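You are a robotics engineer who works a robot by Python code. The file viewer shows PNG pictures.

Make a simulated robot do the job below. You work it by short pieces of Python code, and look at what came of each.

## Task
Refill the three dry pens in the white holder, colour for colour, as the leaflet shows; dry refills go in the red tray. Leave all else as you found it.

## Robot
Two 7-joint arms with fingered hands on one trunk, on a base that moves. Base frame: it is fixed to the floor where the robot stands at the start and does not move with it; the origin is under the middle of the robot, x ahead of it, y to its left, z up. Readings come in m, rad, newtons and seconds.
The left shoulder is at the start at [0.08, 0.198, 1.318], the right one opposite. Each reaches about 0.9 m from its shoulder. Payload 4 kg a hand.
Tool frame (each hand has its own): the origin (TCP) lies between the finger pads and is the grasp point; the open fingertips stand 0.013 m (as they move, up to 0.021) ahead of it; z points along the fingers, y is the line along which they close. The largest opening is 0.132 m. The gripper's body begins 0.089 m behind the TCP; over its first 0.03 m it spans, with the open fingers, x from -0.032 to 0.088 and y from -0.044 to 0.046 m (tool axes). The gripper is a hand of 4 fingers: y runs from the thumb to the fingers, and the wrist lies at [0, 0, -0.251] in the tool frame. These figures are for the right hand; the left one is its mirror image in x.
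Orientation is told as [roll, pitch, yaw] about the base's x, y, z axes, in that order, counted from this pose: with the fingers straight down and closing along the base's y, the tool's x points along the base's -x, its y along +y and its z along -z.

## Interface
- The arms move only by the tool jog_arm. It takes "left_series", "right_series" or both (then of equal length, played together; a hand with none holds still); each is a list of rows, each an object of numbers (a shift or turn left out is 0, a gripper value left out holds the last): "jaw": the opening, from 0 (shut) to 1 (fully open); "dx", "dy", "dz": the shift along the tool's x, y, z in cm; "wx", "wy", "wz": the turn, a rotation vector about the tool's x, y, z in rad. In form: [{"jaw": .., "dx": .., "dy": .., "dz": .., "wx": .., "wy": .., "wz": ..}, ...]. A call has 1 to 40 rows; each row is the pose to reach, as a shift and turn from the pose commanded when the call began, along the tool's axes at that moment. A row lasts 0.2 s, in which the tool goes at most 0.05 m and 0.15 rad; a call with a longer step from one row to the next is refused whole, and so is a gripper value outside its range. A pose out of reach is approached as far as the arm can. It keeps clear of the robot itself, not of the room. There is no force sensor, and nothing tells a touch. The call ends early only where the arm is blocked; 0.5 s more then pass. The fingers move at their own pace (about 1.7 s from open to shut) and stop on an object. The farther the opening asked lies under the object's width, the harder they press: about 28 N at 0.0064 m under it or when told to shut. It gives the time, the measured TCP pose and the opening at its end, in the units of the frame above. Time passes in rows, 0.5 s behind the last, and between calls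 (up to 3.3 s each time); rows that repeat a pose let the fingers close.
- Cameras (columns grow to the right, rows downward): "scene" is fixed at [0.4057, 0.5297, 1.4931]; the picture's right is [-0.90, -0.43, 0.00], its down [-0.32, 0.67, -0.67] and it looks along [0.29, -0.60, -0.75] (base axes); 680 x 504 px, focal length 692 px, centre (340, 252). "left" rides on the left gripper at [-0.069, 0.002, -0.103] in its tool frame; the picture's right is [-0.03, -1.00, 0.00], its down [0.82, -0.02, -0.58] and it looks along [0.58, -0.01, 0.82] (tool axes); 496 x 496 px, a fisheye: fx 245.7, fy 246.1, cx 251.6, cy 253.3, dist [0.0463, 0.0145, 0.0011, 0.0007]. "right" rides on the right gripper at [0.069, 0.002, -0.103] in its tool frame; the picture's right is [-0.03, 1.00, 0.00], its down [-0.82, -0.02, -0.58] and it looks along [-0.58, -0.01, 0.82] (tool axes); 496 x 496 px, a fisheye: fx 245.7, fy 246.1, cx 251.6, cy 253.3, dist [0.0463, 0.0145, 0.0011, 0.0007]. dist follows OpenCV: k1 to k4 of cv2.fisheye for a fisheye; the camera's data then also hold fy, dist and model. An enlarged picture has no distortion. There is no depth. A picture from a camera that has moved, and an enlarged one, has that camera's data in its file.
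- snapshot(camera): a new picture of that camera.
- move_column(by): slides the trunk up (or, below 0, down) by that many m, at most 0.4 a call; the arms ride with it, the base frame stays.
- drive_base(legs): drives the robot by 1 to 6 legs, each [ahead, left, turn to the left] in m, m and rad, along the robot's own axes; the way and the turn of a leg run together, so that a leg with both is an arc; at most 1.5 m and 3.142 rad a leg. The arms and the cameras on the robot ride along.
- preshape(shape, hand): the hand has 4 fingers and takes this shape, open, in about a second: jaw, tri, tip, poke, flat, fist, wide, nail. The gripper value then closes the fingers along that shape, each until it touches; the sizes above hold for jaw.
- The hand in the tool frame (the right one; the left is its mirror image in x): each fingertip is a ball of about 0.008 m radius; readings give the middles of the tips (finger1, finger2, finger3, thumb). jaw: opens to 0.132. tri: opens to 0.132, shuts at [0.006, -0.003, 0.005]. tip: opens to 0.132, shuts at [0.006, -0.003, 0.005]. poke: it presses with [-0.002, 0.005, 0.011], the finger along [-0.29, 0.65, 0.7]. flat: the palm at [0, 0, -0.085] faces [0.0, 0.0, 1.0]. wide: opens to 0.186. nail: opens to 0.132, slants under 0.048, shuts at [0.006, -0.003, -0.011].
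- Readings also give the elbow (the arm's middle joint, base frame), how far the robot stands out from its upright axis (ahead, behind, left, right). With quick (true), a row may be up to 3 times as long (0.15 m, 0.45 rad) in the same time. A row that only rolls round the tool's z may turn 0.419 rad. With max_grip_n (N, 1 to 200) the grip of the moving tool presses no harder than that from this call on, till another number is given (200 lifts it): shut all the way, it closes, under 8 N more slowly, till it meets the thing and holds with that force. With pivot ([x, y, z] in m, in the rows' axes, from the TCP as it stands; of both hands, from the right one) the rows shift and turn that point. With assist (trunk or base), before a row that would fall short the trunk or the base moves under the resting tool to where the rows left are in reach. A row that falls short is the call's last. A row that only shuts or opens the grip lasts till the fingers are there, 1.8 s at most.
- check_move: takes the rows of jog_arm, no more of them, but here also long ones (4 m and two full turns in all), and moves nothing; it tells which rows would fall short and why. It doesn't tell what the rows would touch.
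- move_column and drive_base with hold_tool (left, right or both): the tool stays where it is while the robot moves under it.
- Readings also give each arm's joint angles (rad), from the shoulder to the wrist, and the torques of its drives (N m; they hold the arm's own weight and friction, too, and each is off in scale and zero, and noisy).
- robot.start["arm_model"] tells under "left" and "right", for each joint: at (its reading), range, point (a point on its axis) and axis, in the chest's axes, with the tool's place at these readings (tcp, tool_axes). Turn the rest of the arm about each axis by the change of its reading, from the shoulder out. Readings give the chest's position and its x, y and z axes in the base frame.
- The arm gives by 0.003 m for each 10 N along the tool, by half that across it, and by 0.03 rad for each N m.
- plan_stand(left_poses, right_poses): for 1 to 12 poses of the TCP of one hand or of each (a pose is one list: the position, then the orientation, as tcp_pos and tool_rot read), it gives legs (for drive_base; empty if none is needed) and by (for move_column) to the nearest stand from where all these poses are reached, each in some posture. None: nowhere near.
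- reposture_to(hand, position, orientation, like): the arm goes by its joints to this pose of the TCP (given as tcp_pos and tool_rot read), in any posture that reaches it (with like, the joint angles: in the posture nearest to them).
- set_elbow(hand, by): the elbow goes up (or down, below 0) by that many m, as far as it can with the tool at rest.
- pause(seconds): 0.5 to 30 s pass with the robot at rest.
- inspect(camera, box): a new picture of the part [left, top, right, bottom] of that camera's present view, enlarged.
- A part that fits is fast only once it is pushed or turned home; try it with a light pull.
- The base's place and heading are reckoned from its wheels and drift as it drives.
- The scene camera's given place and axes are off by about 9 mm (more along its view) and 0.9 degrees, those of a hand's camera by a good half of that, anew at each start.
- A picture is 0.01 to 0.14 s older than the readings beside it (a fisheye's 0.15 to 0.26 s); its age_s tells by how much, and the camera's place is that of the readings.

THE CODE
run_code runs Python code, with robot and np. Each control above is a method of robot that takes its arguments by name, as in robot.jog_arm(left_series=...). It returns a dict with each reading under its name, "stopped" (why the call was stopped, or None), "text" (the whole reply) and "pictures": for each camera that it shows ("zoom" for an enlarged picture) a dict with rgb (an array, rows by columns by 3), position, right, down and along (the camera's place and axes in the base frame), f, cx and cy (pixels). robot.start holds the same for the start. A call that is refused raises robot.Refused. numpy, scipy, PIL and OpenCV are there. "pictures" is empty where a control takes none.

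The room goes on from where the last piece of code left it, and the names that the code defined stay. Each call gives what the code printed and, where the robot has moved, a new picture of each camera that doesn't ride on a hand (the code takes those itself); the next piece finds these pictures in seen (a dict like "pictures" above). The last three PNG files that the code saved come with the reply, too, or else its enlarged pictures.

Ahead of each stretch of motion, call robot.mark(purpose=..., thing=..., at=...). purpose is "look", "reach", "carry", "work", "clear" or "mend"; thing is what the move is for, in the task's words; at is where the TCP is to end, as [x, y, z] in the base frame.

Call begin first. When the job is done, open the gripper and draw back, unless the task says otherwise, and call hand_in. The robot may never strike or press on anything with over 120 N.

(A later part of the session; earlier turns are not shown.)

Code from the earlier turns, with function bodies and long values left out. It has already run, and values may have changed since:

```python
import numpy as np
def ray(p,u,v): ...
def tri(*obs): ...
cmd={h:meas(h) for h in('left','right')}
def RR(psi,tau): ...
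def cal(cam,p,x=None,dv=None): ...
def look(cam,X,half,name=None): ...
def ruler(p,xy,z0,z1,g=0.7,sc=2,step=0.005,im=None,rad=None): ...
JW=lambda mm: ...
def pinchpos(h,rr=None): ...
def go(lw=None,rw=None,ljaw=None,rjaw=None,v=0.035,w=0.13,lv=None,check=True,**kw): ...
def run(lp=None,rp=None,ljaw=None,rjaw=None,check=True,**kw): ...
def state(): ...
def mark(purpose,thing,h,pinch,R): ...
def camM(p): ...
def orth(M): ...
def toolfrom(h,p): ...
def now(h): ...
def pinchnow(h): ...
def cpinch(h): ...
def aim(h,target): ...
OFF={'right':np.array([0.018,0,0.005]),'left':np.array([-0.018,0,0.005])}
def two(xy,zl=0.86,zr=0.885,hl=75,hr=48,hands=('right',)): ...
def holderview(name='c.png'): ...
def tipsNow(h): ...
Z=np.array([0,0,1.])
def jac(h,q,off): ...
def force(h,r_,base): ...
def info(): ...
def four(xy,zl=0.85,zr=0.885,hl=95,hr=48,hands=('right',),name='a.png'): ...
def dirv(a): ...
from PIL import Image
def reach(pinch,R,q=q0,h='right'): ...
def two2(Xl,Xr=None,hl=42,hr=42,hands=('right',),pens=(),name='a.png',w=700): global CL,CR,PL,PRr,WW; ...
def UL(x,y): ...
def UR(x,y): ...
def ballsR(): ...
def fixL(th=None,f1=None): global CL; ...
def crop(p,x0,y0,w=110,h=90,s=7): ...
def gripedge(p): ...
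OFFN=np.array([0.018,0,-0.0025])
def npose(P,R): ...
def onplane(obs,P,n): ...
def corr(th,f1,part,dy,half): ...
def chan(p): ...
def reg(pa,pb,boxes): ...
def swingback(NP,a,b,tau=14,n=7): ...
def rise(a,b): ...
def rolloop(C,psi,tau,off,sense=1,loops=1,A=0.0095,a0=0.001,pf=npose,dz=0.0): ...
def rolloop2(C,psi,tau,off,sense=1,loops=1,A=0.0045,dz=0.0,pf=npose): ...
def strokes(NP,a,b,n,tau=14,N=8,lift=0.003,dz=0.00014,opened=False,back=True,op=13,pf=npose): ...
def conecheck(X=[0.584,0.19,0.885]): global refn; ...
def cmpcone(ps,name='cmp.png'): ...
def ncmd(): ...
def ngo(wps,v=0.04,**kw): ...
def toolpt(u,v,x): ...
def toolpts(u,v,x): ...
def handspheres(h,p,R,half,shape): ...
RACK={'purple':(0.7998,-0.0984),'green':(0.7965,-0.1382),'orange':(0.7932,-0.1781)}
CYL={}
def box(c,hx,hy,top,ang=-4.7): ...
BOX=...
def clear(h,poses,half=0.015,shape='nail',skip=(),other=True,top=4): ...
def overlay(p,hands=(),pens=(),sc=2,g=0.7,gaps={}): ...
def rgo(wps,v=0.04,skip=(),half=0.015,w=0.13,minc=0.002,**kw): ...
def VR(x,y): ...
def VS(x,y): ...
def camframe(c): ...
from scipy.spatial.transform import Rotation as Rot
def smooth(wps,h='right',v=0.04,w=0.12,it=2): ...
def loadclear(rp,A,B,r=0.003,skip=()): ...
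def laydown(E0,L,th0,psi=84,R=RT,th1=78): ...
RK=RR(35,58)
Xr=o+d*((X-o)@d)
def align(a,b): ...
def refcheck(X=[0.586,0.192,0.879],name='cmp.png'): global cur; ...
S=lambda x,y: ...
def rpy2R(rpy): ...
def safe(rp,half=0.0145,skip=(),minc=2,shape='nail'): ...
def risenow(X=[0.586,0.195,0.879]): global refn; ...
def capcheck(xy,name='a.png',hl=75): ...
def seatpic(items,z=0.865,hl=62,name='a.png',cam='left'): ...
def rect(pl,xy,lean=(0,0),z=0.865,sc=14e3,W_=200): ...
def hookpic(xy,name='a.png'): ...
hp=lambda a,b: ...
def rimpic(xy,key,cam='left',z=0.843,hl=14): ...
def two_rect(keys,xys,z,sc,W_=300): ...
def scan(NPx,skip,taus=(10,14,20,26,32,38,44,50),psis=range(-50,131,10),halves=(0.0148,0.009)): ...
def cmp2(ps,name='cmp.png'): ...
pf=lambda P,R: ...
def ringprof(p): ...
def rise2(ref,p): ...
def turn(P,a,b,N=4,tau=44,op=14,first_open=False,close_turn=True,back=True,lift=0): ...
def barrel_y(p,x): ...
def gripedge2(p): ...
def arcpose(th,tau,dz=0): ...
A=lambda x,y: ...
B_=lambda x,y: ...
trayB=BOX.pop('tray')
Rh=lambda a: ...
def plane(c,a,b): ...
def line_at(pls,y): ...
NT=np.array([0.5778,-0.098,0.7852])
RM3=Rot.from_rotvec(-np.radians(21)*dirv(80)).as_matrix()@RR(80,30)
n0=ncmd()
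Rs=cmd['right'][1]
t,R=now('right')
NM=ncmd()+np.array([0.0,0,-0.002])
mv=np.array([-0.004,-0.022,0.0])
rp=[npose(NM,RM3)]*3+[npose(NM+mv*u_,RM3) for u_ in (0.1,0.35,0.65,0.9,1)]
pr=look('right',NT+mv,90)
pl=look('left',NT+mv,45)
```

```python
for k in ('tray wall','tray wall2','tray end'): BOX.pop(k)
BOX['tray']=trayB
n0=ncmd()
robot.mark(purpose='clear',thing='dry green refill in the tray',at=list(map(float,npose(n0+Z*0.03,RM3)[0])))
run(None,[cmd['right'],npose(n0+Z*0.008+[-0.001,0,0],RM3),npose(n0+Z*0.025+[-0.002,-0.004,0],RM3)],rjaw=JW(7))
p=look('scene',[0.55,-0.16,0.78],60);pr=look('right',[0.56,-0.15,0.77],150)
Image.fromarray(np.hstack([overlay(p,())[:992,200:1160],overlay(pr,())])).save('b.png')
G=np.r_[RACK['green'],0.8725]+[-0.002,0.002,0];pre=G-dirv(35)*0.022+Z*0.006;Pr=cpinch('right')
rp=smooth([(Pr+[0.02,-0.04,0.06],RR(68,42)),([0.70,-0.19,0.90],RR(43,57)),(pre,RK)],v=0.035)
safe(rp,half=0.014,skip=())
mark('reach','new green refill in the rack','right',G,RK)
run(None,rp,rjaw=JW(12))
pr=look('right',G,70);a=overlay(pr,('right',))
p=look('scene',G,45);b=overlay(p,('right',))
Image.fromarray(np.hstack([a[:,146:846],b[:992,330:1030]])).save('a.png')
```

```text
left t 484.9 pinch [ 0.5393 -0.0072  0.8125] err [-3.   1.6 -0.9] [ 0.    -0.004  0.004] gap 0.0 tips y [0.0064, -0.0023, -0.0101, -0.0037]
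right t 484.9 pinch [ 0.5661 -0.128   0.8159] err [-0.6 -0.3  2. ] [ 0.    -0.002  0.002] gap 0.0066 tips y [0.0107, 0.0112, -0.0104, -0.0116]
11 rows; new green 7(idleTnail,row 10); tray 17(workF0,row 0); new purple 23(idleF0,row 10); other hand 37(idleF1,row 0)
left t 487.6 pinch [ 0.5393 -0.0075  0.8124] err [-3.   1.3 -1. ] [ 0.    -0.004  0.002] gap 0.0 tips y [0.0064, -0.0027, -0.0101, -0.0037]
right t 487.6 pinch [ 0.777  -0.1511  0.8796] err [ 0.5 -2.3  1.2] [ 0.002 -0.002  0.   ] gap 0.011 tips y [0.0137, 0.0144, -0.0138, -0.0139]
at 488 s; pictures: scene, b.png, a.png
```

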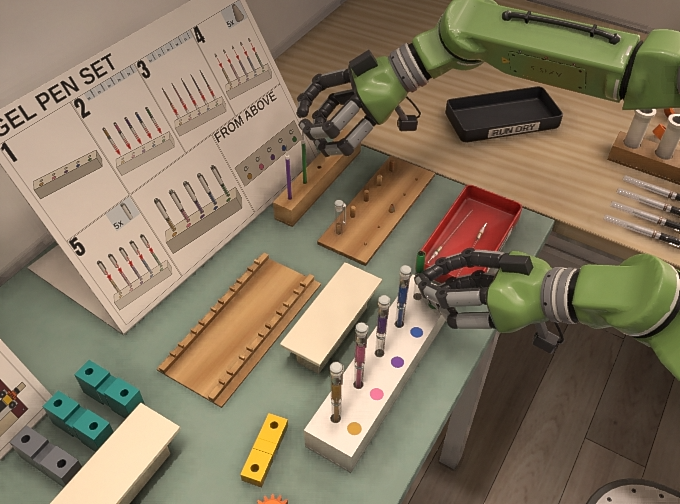

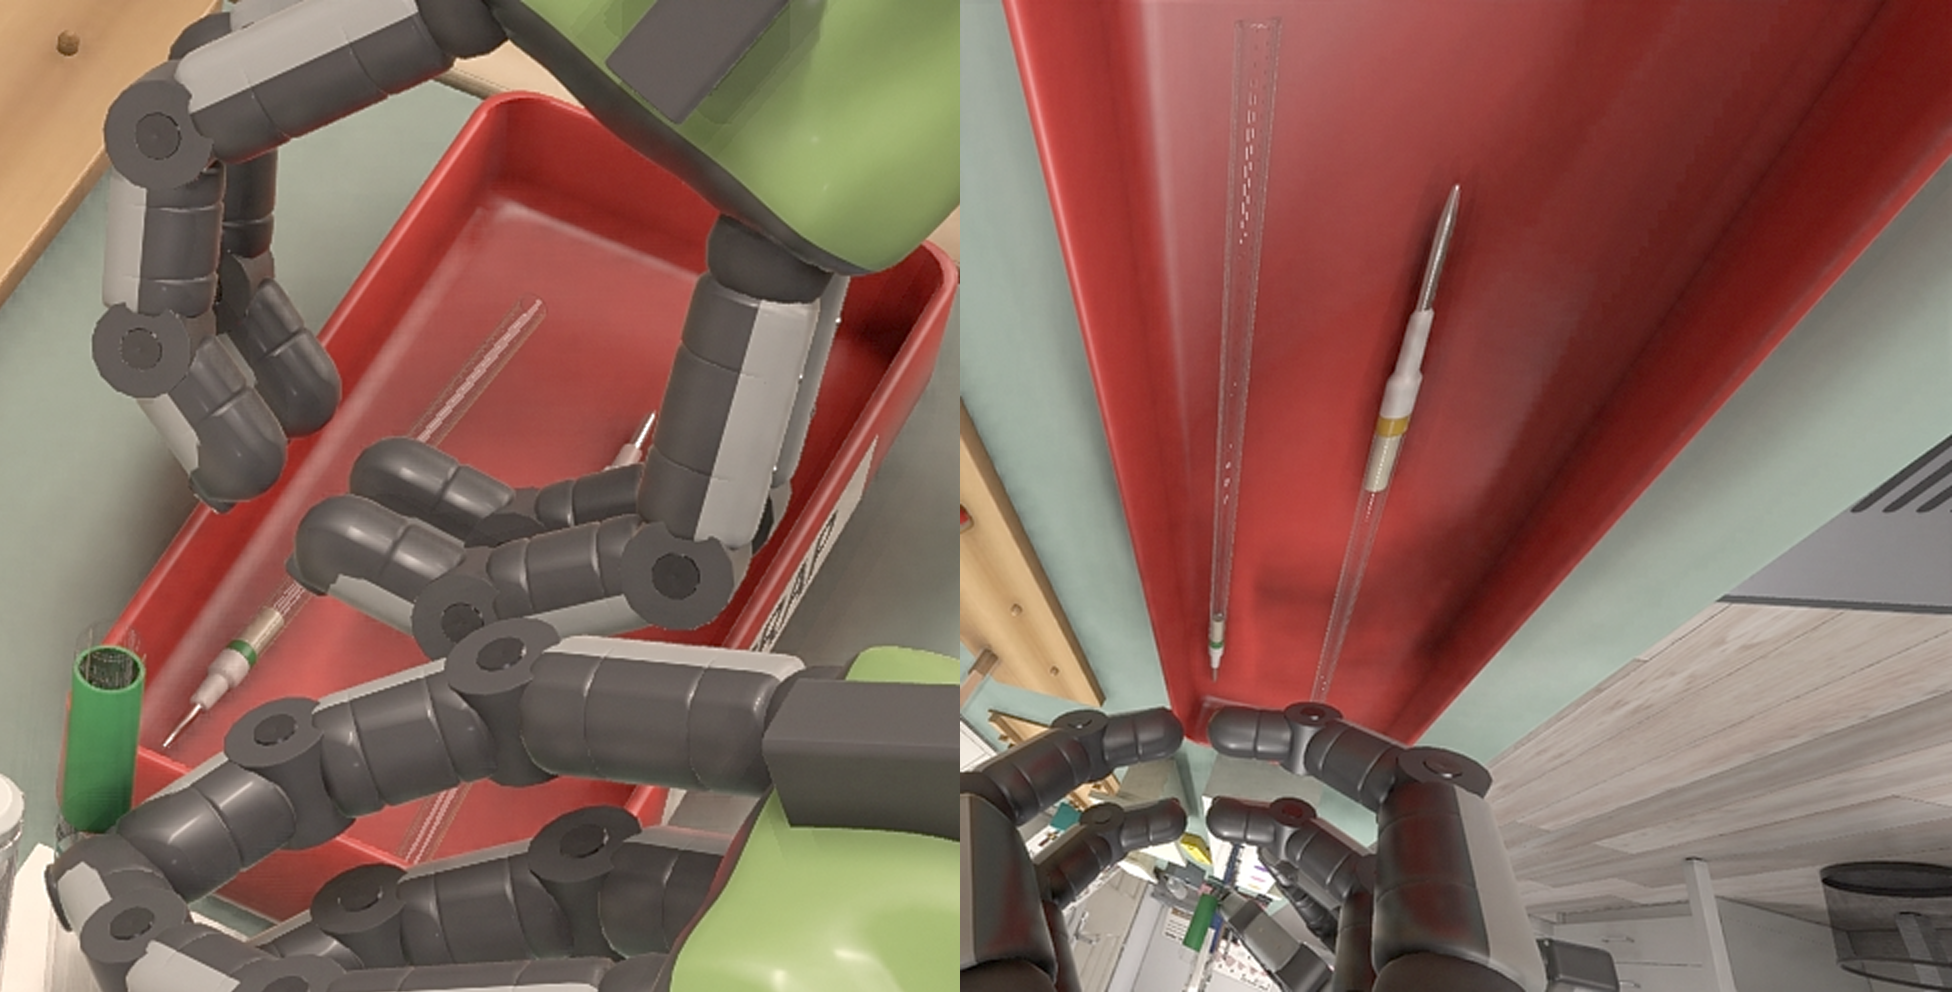

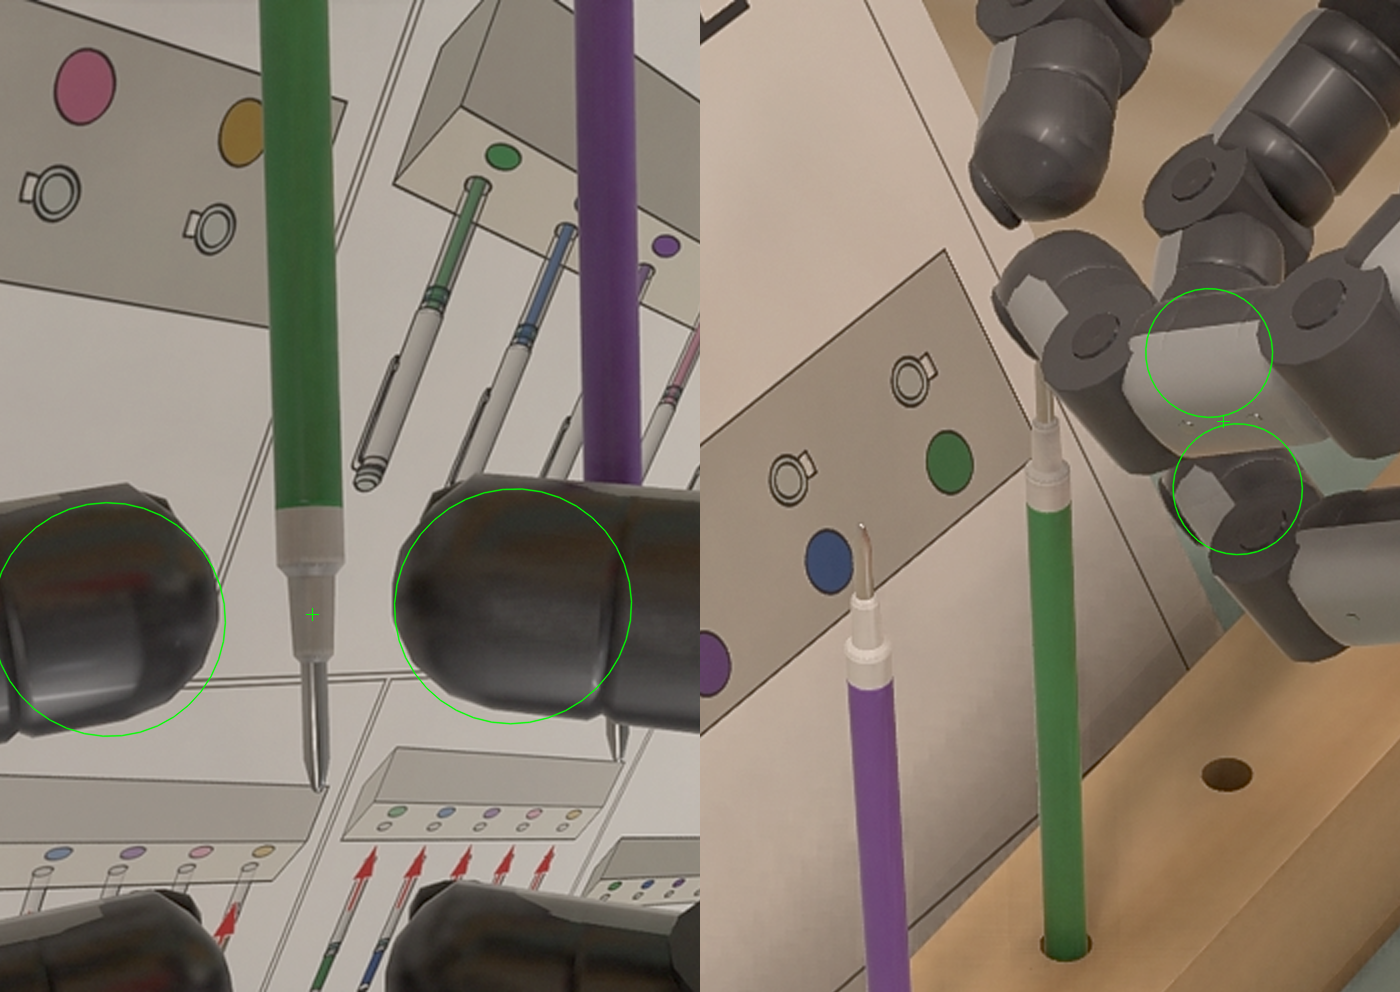

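```python
def grab_new(ur,us,um,skipname):
    global G,Xr
    cr=cal('right',pr);cs=cal('scene',p)
    X,res=tri((cr,(ur[0]+146)/2,ur[1]/2),(cs,(us[0]-700+330)/2,us[1]/2));print(X,res)
    t,R=now('right');m=onplane((cr,(um[0]+146)/2,um[1]/2),t+R@OFF['right'],cr['along'])
    o,d=ray(cr,(ur[0]+146)/2,ur[1]/2);Xr=o+d*((X-o)@d)
    dv=Xr-m-dirv(35)*0.001+Z*0.0008;print(dv);G=cpinch('right')+dv
    side=RK[:,1]*(dv@RK[:,1]);P0_=cpinch('right')
    rp=[pf(P0_+side+(dv-side)*u_,RK) for u_ in (0.25,0.6,0.9,1)]
    safe(rp,half=0.0137,skip=(skipname,),minc=0)
    run(None,rp,rjaw=JW(12))
grab_new((310,535),(1049,490),(305,604),'new green')
pr=look('right',Xr,70);a=overlay(pr,('right',))
p=look('scene',Xr,35);b=overlay(p,('right',))
Image.fromarray(np.hstack([a[:,146:846],b[:992,330:1030]])).save('a.png')
```

```text
[ 0.7958 -0.1376  0.873 ] [0.0003, 0.0003]
[ 0.0168  0.0132 -0.0055]
4 rows; new purple 3(idleF0,row 3); parked cap 52(workF1,row 3); rack 67(workFnail,row 3); P3 75(cam,row 3)
left t 488.9 pinch [ 0.5393 -0.0073  0.8124] err [-3.   1.5 -1. ] [ 0.    -0.004  0.004] gap 0.0 tips y [0.0046, -0.0021, -0.0101, -0.0052]
right t 488.9 pinch [ 0.7937 -0.136   0.8727] err [ 0.3 -0.4 -0.2] [-0.001 -0.004  0.   ] gap 0.011 tips y [0.0137, 0.0144, -0.0138, -0.0139]
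at 489 s; pictures: scene, a.png
```

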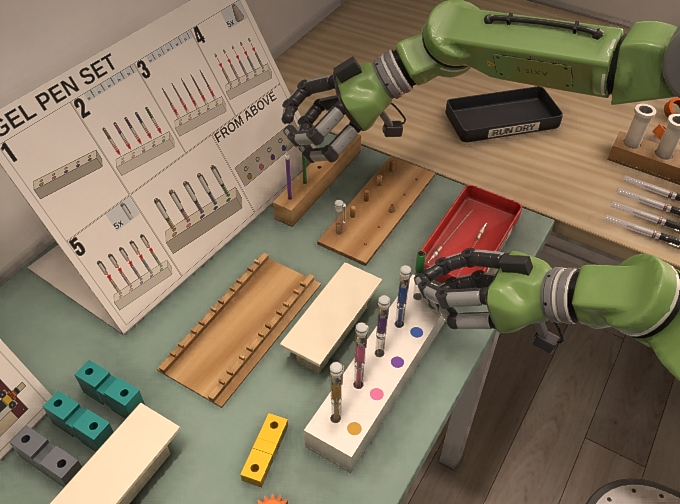

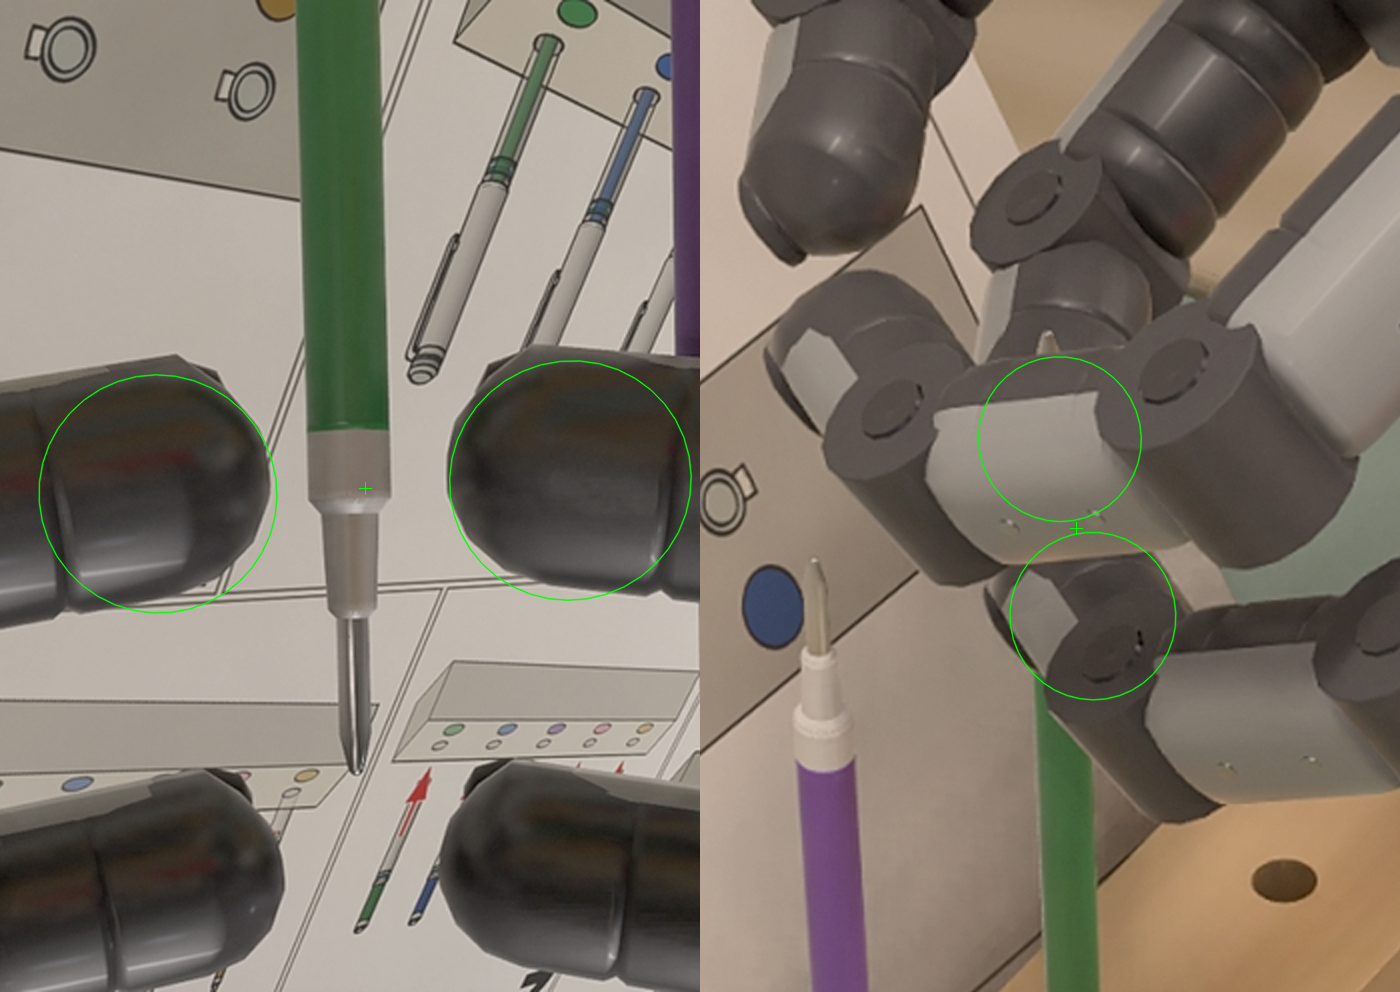

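```python
G=G-dirv(35)*0.0005-dirv(125)*0.0005-Z*0.001
JG=JW(3.0)
run(None,[pf(G,RK)]*3,rjaw=[JW(12),JG,JG],max_grip_n=5)
CYL.pop('new green')
M=np.array([0.5679,-0.0107,0.8795]);axg=np.array([0.043,-0.040,1.]);axg/=np.linalg.norm(axg)
RI=align(Z,axg)@RR(62,58);Et=OFF['right']+RK.T@np.array([0.0002,0.002,-0.1065])
mark('carry','new green refill into the green barrel','right',M+axg*0.012,RI)
run(None,[pf(G+Z*z,RK) for z in (0.004,0.012,0.024,0.038,0.05)],rjaw=JG)
X1=pinchnow('right')
pr=look('right',X1-Z*0.04,130);a=overlay(pr,('right',))
p=look('scene',X1-Z*0.05,55);b=overlay(p,('right',))
Image.fromarray(np.hstack([a[:,146:846],b[:992,330:1030]])).save('a.png')
```

```text
left t 490.6 pinch [ 0.5393 -0.0073  0.8124] err [-3.   1.5 -1. ] [ 0.    -0.004  0.004] gap 0.0 tips y [0.0055, -0.0021, -0.0101, -0.0052]
right t 490.6 pinch [ 0.7938 -0.1365  0.8726] err [ 0.6 -0.2  0.7] [-0.001 -0.004 -0.   ] gap 0.0025 tips y [0.0074, 0.0074, -0.0075, -0.0096]
left t 492.1 pinch [ 0.5394 -0.0072  0.8124] err [-2.9  1.6 -1. ] [-0.001 -0.004  0.002] gap 0.0 tips y [0.0055, -0.0021, -0.0101, -0.0052]
right t 492.1 pinch [ 0.7931 -0.1363  0.9208] err [-0.1  0.  -1.1] [-0.002 -0.004 -0.002] gap 0.0022 tips y [0.0086, 0.0086, -0.0073, -0.0099]
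at 492 s; pictures: scene, a.png
```

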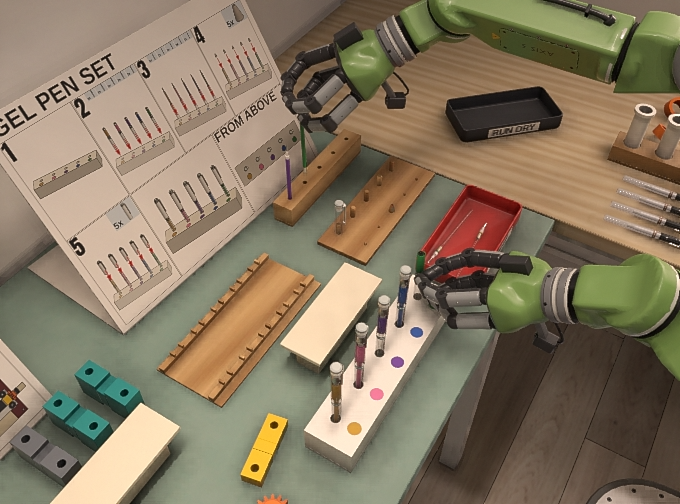

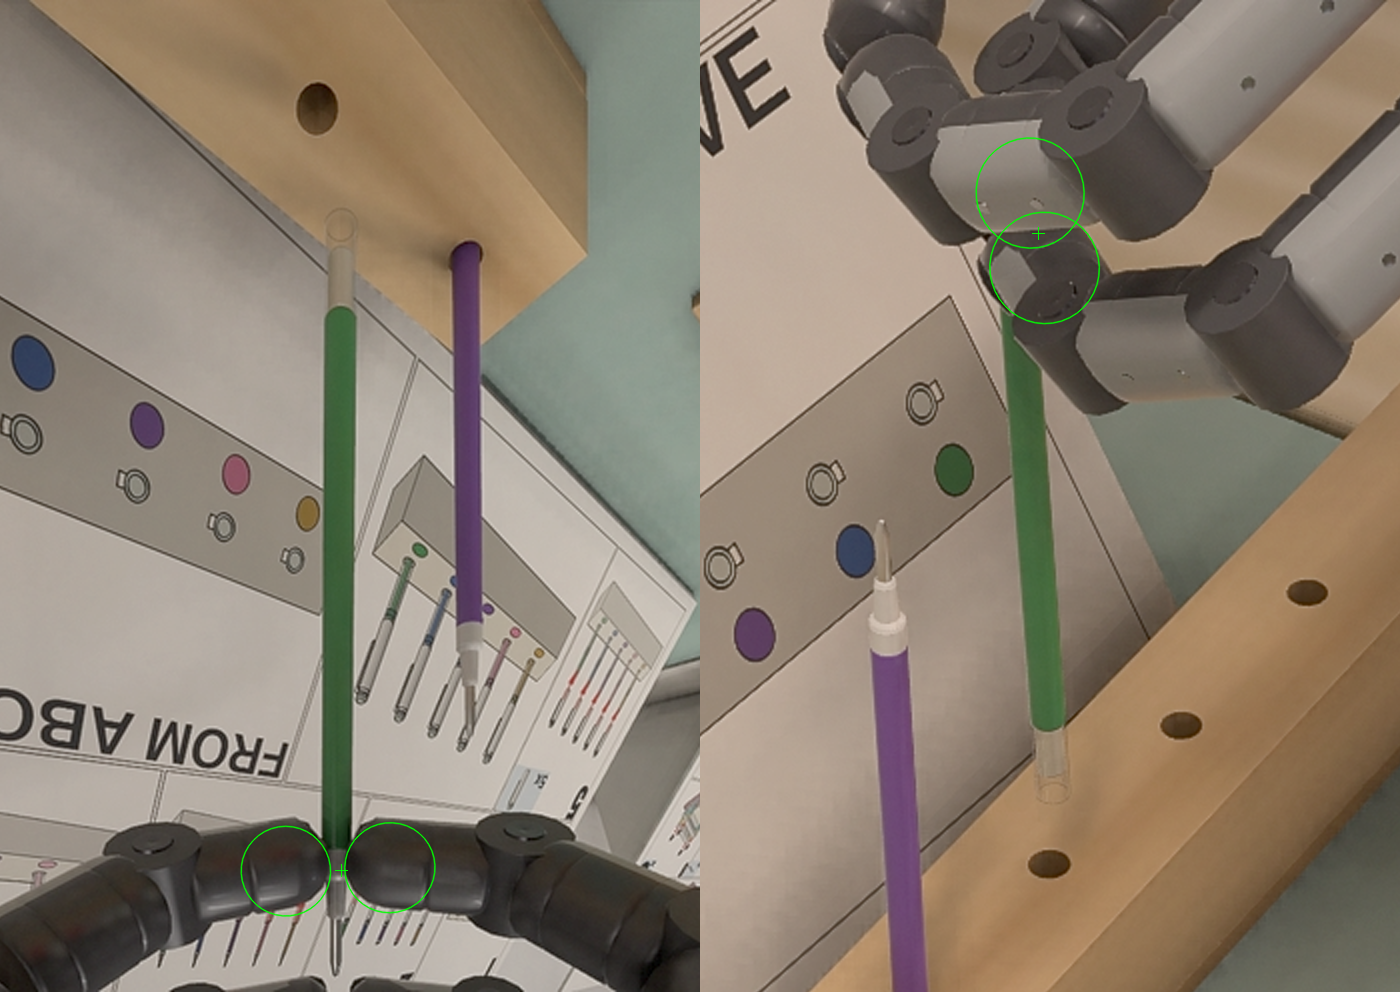

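```python
cr=cal('right',pr);cs=cal('scene',p)
E,res=tri((cr,(341+146)/2,226/2),(cs,(1053-700+330)/2,794/2));print(E,res,E-X1)
t,R=now('right');Et=R.T@(E-t);Kt=OFF['right']+R.T@(dirv(35)*0.0015)
RI=RR(62,58);RI=align(RI@(Kt-Et),axg)@RI
tgt=M+axg*0.009-RI@(Et-OFF['right']);print(tgt)
rp=smooth([([0.73,-0.14,0.99],RR(42,58)),(tgt+Z*0.025+[0.03,-0.025,0],RR(58,58)),(tgt+Z*0.008,RI),(tgt,RI)],v=0.035)
safe(rp,half=0.009,skip=('green',));print(loadclear(rp,OFF['right'],Et,skip=('green','green clip')))
print(clear('right',[pf(M+axg*0.011,RI)],0.0145,skip=('green',)))
run(None,rp,rjaw=JG)
two2(M+Z*0.003,hl=42,hr=30,hands=(),name='a.png')
```

```text
[ 0.7925 -0.134   0.815 ] [0.0008, 0.0008] [-0.0004  0.0028 -0.1074]
[ 0.5722 -0.0167  0.9957]
10 rows; new purple 44(workFnail,row 0); other hand 75(workF1,row 9); blue 96(workFnail,row 9); blue clip 97(workFnail,row 9)
[('rack', 27, 0), ('new purple', 34, 0), ('blue clip', 41, 9), ('blue', 45, 9)]
other hand 18(workF1,row 0); blue clip 22(idleFnail,row 0); blue 23(idleF0,row 0); purple clip 65(idleF0,row 0)
left t 494.7 pinch [ 0.5394 -0.007   0.8124] err [-2.9  1.8 -1. ] [ 0.    -0.004  0.002] gap 0.0 tips y [0.0052, -0.0021, -0.0101, -0.0052]
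right t 494.7 pinch [ 0.572  -0.0165  0.9959] err [-0.2  0.2  0.2] [-0.003  0.     0.002] gap 0.0022 tips y [0.0086, 0.0086, -0.0082, -0.0099]
at 495 s; pictures: scene, a.png
```

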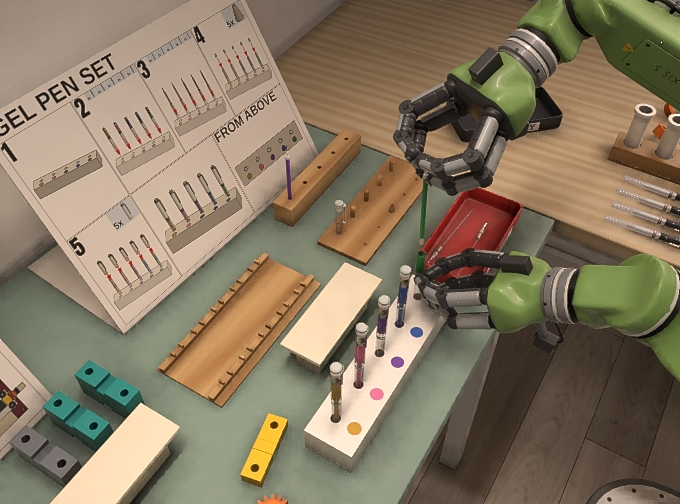

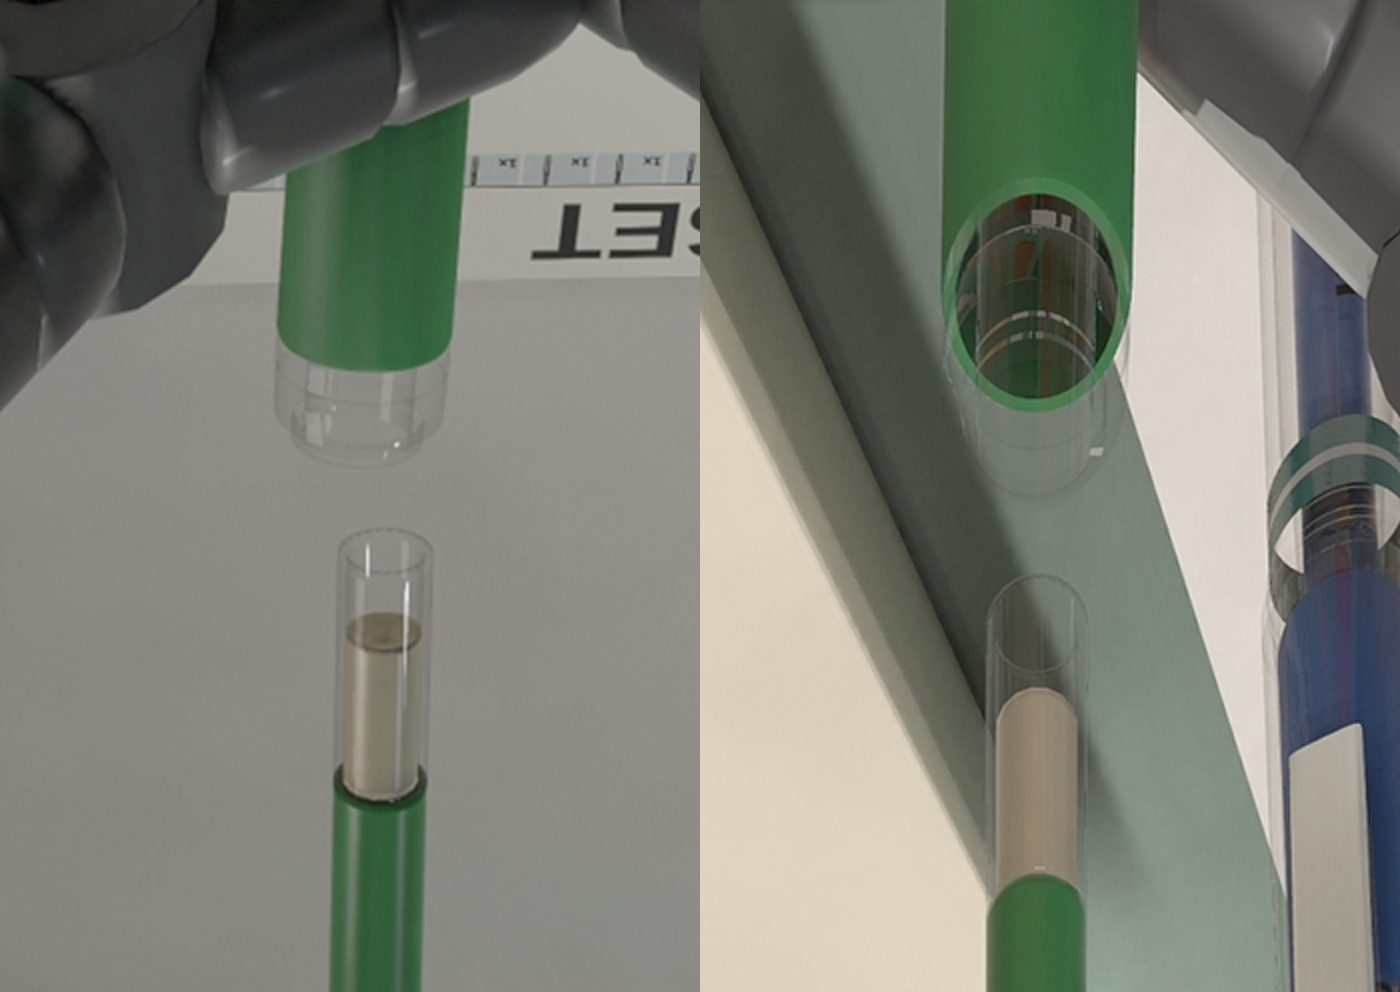

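```python
import inspect as _i
E,r1=tri(UL(386,552),UR(1037,626));M2,r2=tri(UL(357,436),UR(1034,412))
print(E,r1,M2,r2,E-M2)
two2(M+Z*0.004,hl=30,hr=30,hands=())
print(cpinch('right'),pinchnow('right'))
```

```text
[ 0.5692 -0.0095  0.8878] [0.0004, 0.0004] [ 0.5677 -0.0113  0.8798] [0.0007, 0.0007] [0.0014 0.0019 0.008 ]
[ 0.5722 -0.0167  0.9957] [ 0.5728 -0.0156  0.9967]
at 495 s; pictures: a.png
```

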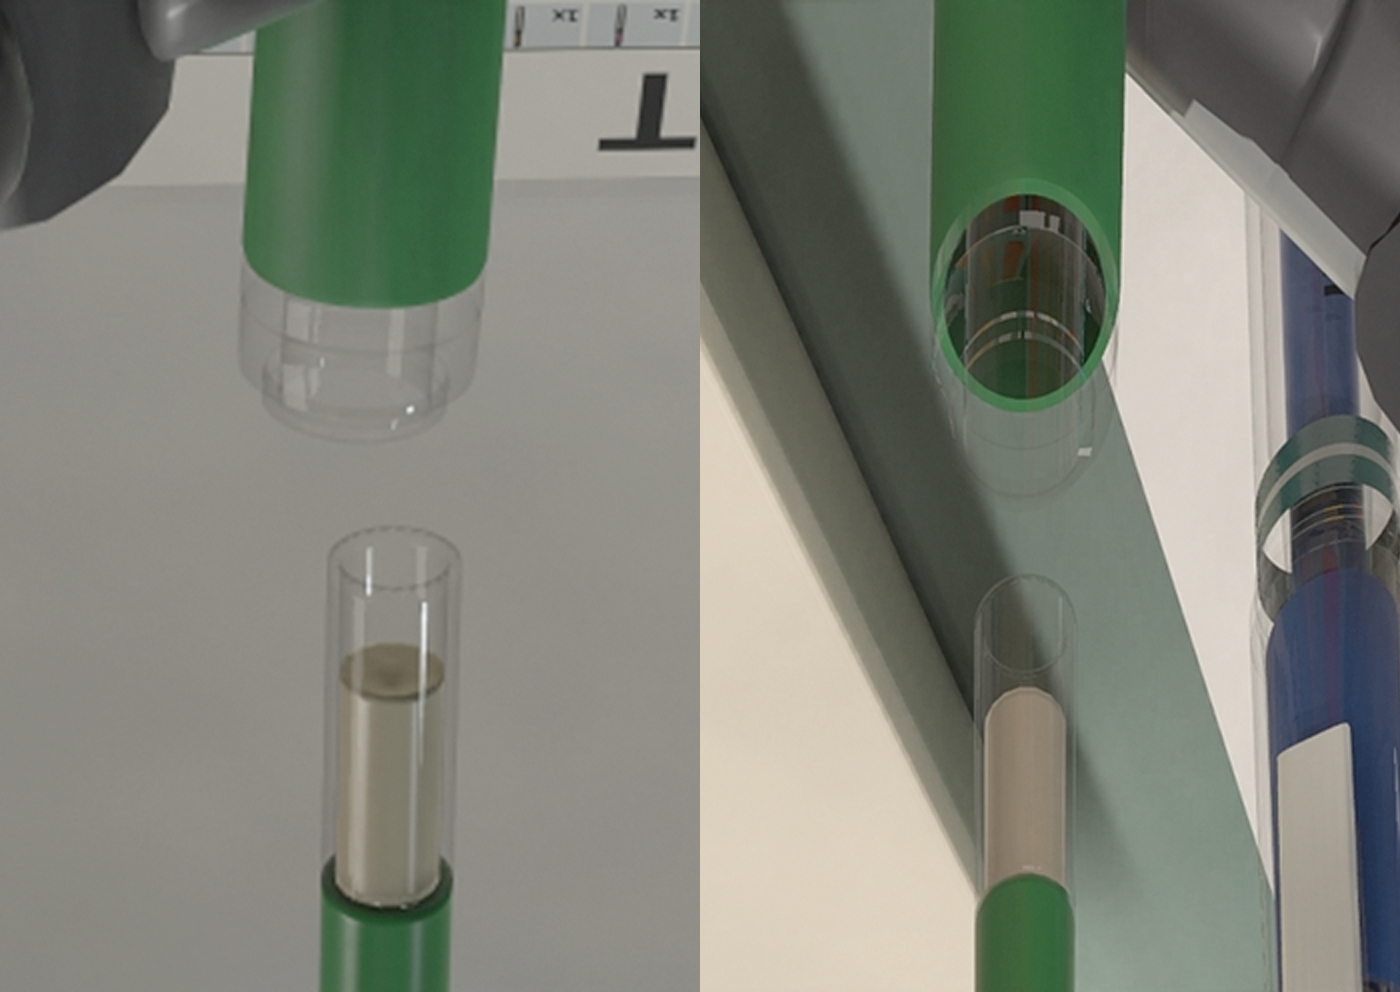

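```python
E,r1=tri(UL(395,557),UR(1026,622));M2,r2=tri(UL(354,402),UR(1027,415))
print(E,r1,M2,r2,E-M2)
d=E-M2;h=d@axg;print(h,d-h*axg)
```

```text
[ 0.5691 -0.0095  0.8876] [0.0004, 0.0004] [ 0.5675 -0.0113  0.88  ] [0.0006, 0.0006] [0.0016 0.0018 0.0077]
0.007655551460790811 [0.0013 0.0021 0.    ]
at 495 s; pictures: none, as the robot has not moved
```

```python
M=M2.copy()
P=cpinch('right')-np.array([0.0013,0.0021,0])-axg*0.0042
mark('carry','new green refill','right',M+axg*0.012,RI)
go(None,[(P,RI)],rjaw=JG,v=0.003,max_grip_n=5)
two2(M+Z*0.002,hl=30,hr=30,hands=())
```

```text
left t 495.6 pinch [ 0.5393 -0.0071  0.8124] err [-3.   1.7 -1. ] [ 0.    -0.004  0.002] gap 0.0 tips y [0.0052, -0.0021, -0.0101, -0.0037]
right t 495.6 pinch [ 0.5694 -0.0166  0.9912] err [-1.4  2.  -0.3] [-0.004  0.002  0.002] gap 0.0022 tips y [0.0086, 0.0086, -0.0082, -0.0099]
at 496 s; pictures: scene, a.png
```

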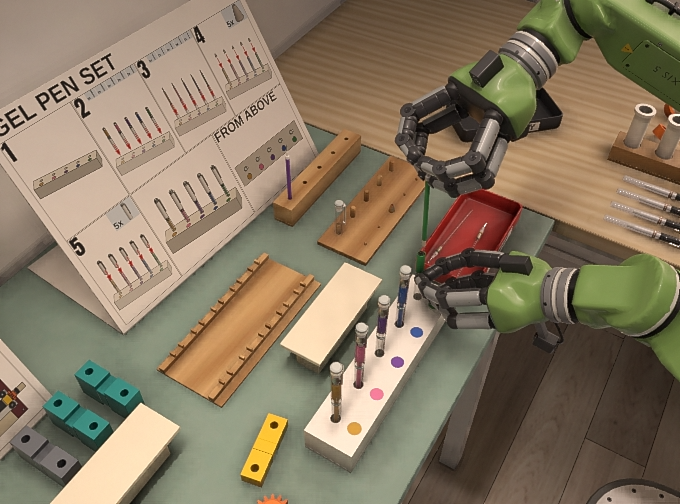

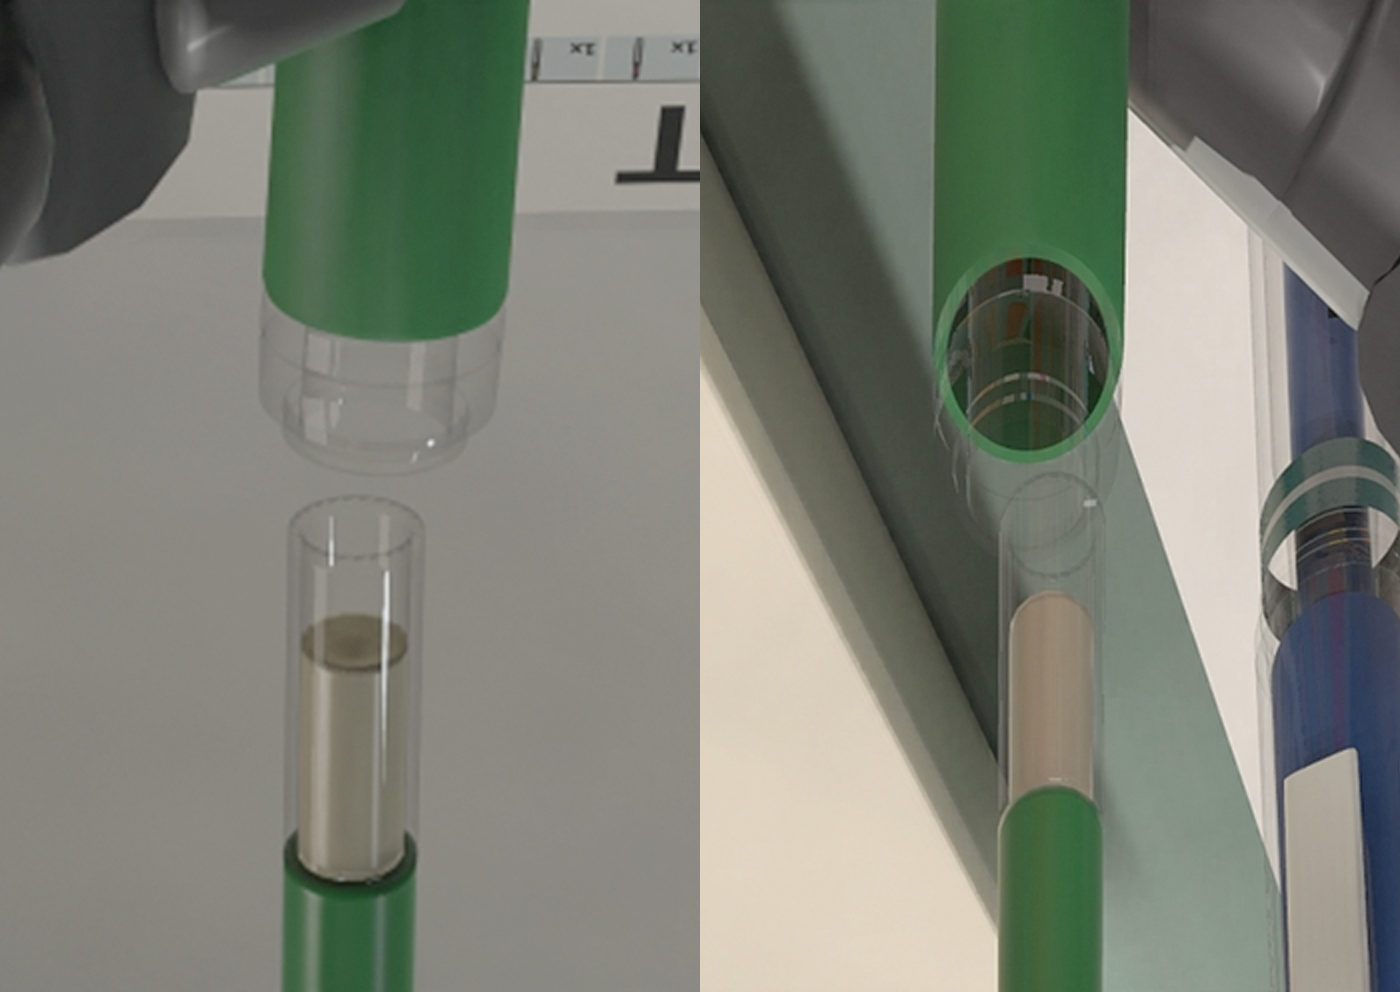

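```python
E,r1=tri(UL(358,530),UR(1054,526));M2,r2=tri(UL(375,436),UR(1028,468))
print(E,r1,M2,r2,E-M2)
d=E-M2;h=d@axg;print(h,d-h*axg)
print(pinchnow('right'))
two2(M+Z*0.002,hl=20,hr=20,hands=())
```

```text
[ 0.5659 -0.0119  0.8832] [0.0009, 0.0009] [ 0.5673 -0.0116  0.8795] [0.0011, 0.0011] [-0.0014 -0.0004  0.0036]
0.0035964553464290262 [-0.0015 -0.0002  0.0001]
[ 0.5706 -0.0178  0.991 ]
at 496 s; pictures: a.png
```

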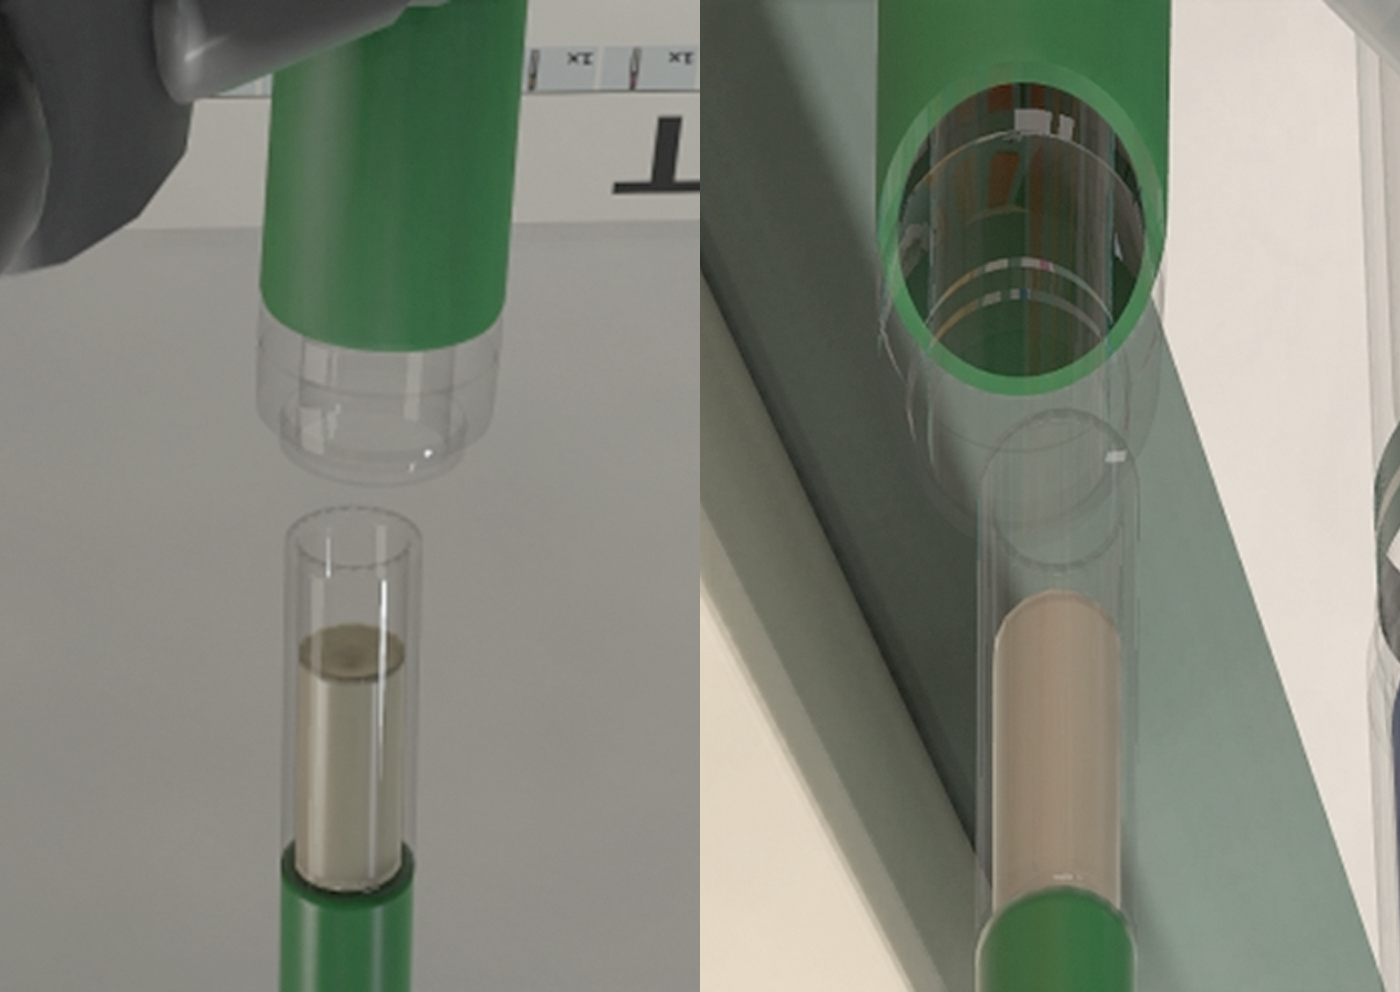

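```python
P=cpinch('right')+np.array([0.0010,0.0003,0])-axg*0.0015
go(None,[(P,RI),(P,RI)],rjaw=JG,v=0.003,max_grip_n=5)
print(pinchnow('right'))
two2(M+Z*0.002,hl=20,hr=20,hands=())
```

```text
left t 496.5 pinch [ 0.5394 -0.007   0.8124] err [-2.9  1.8 -1. ] [ 0.    -0.004  0.002] gap 0.0 tips y [0.0057, -0.0021, -0.0101, -0.0037]
right t 496.5 pinch [ 0.5715 -0.0175  0.9897] err [-0.1  0.8 -0.4] [-0.004  0.003  0.001] gap 0.0022 tips y [0.0086, 0.0086, -0.0082, -0.0099]
[ 0.5721 -0.0163  0.9899]
at 497 s; pictures: scene, a.png
```

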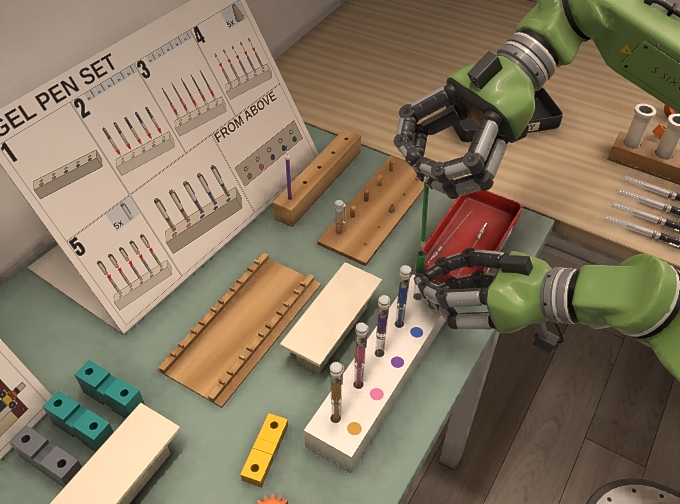

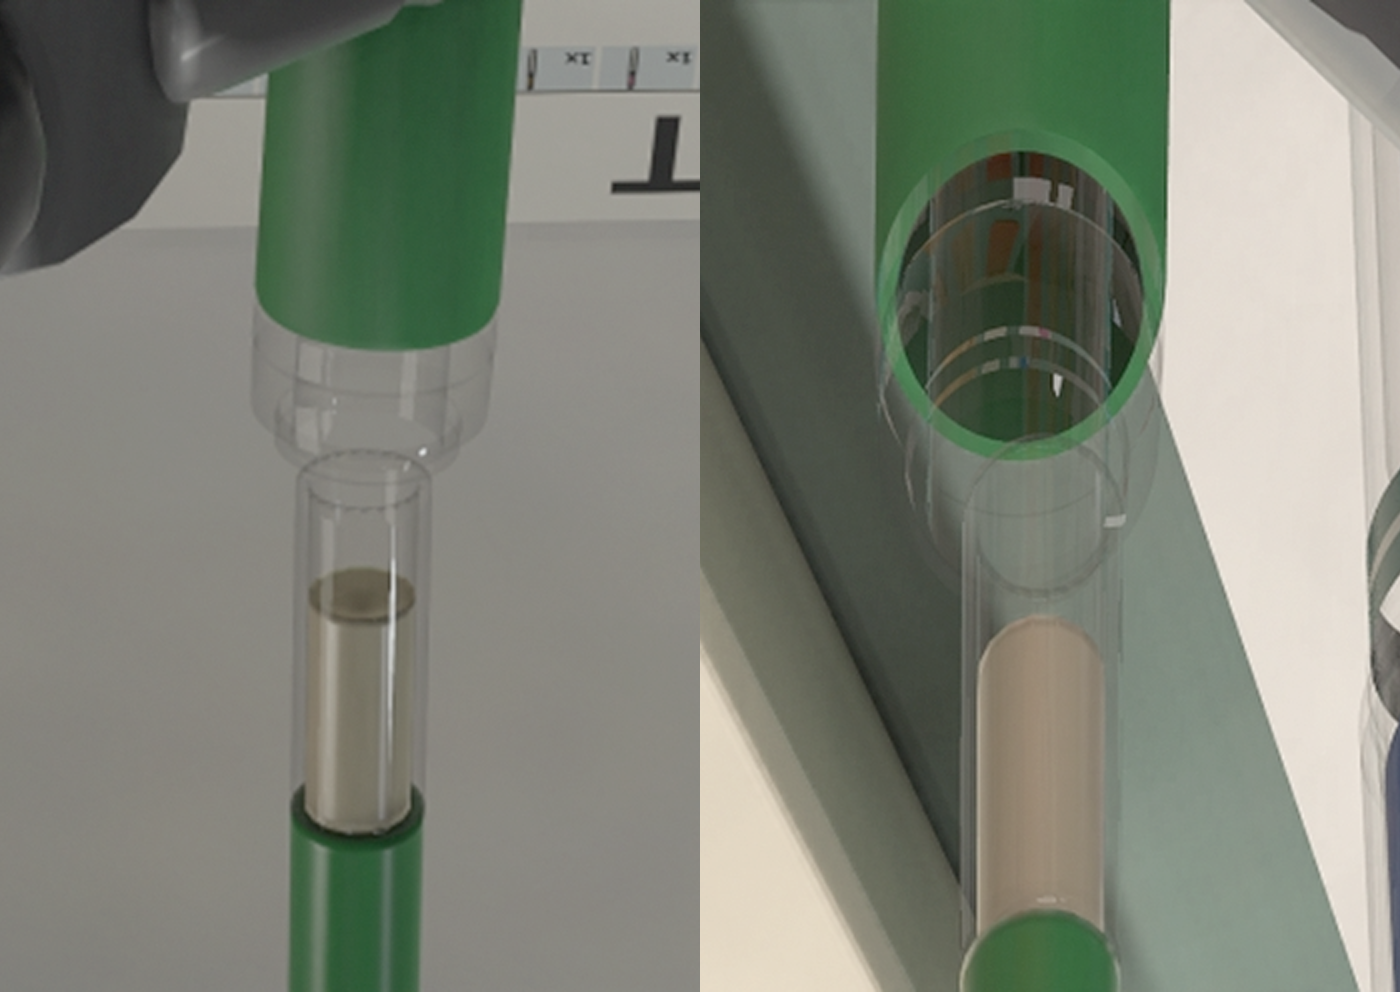

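```python
P=cpinch('right')+np.array([0.0006,0,0])
go(None,[(P-axg*0.001,RI),(P-axg*0.004,RI),(P-axg*0.008,RI),(P-axg*0.013,RI)],rjaw=JG,v=0.005,max_grip_n=5)
print(pinchnow('right'))
two2(M+Z*0.002,hl=40,hr=40,hands=())
```

```text
left t 497.8 pinch [ 0.5393 -0.0069  0.8124] err [-3.   1.9 -1. ] [ 0.    -0.004  0.004] gap 0.0 tips y [0.0057, -0.0021, -0.0115, -0.0047]
right t 497.8 pinch [ 0.5696 -0.017   0.9767] err [-2.   0.8 -0.4] [-0.004  0.003  0.001] gap 0.0022 tips y [0.0086, 0.0086, -0.0082, -0.0099]
[ 0.5707 -0.0159  0.9775]
at 498 s; pictures: scene, a.png
```

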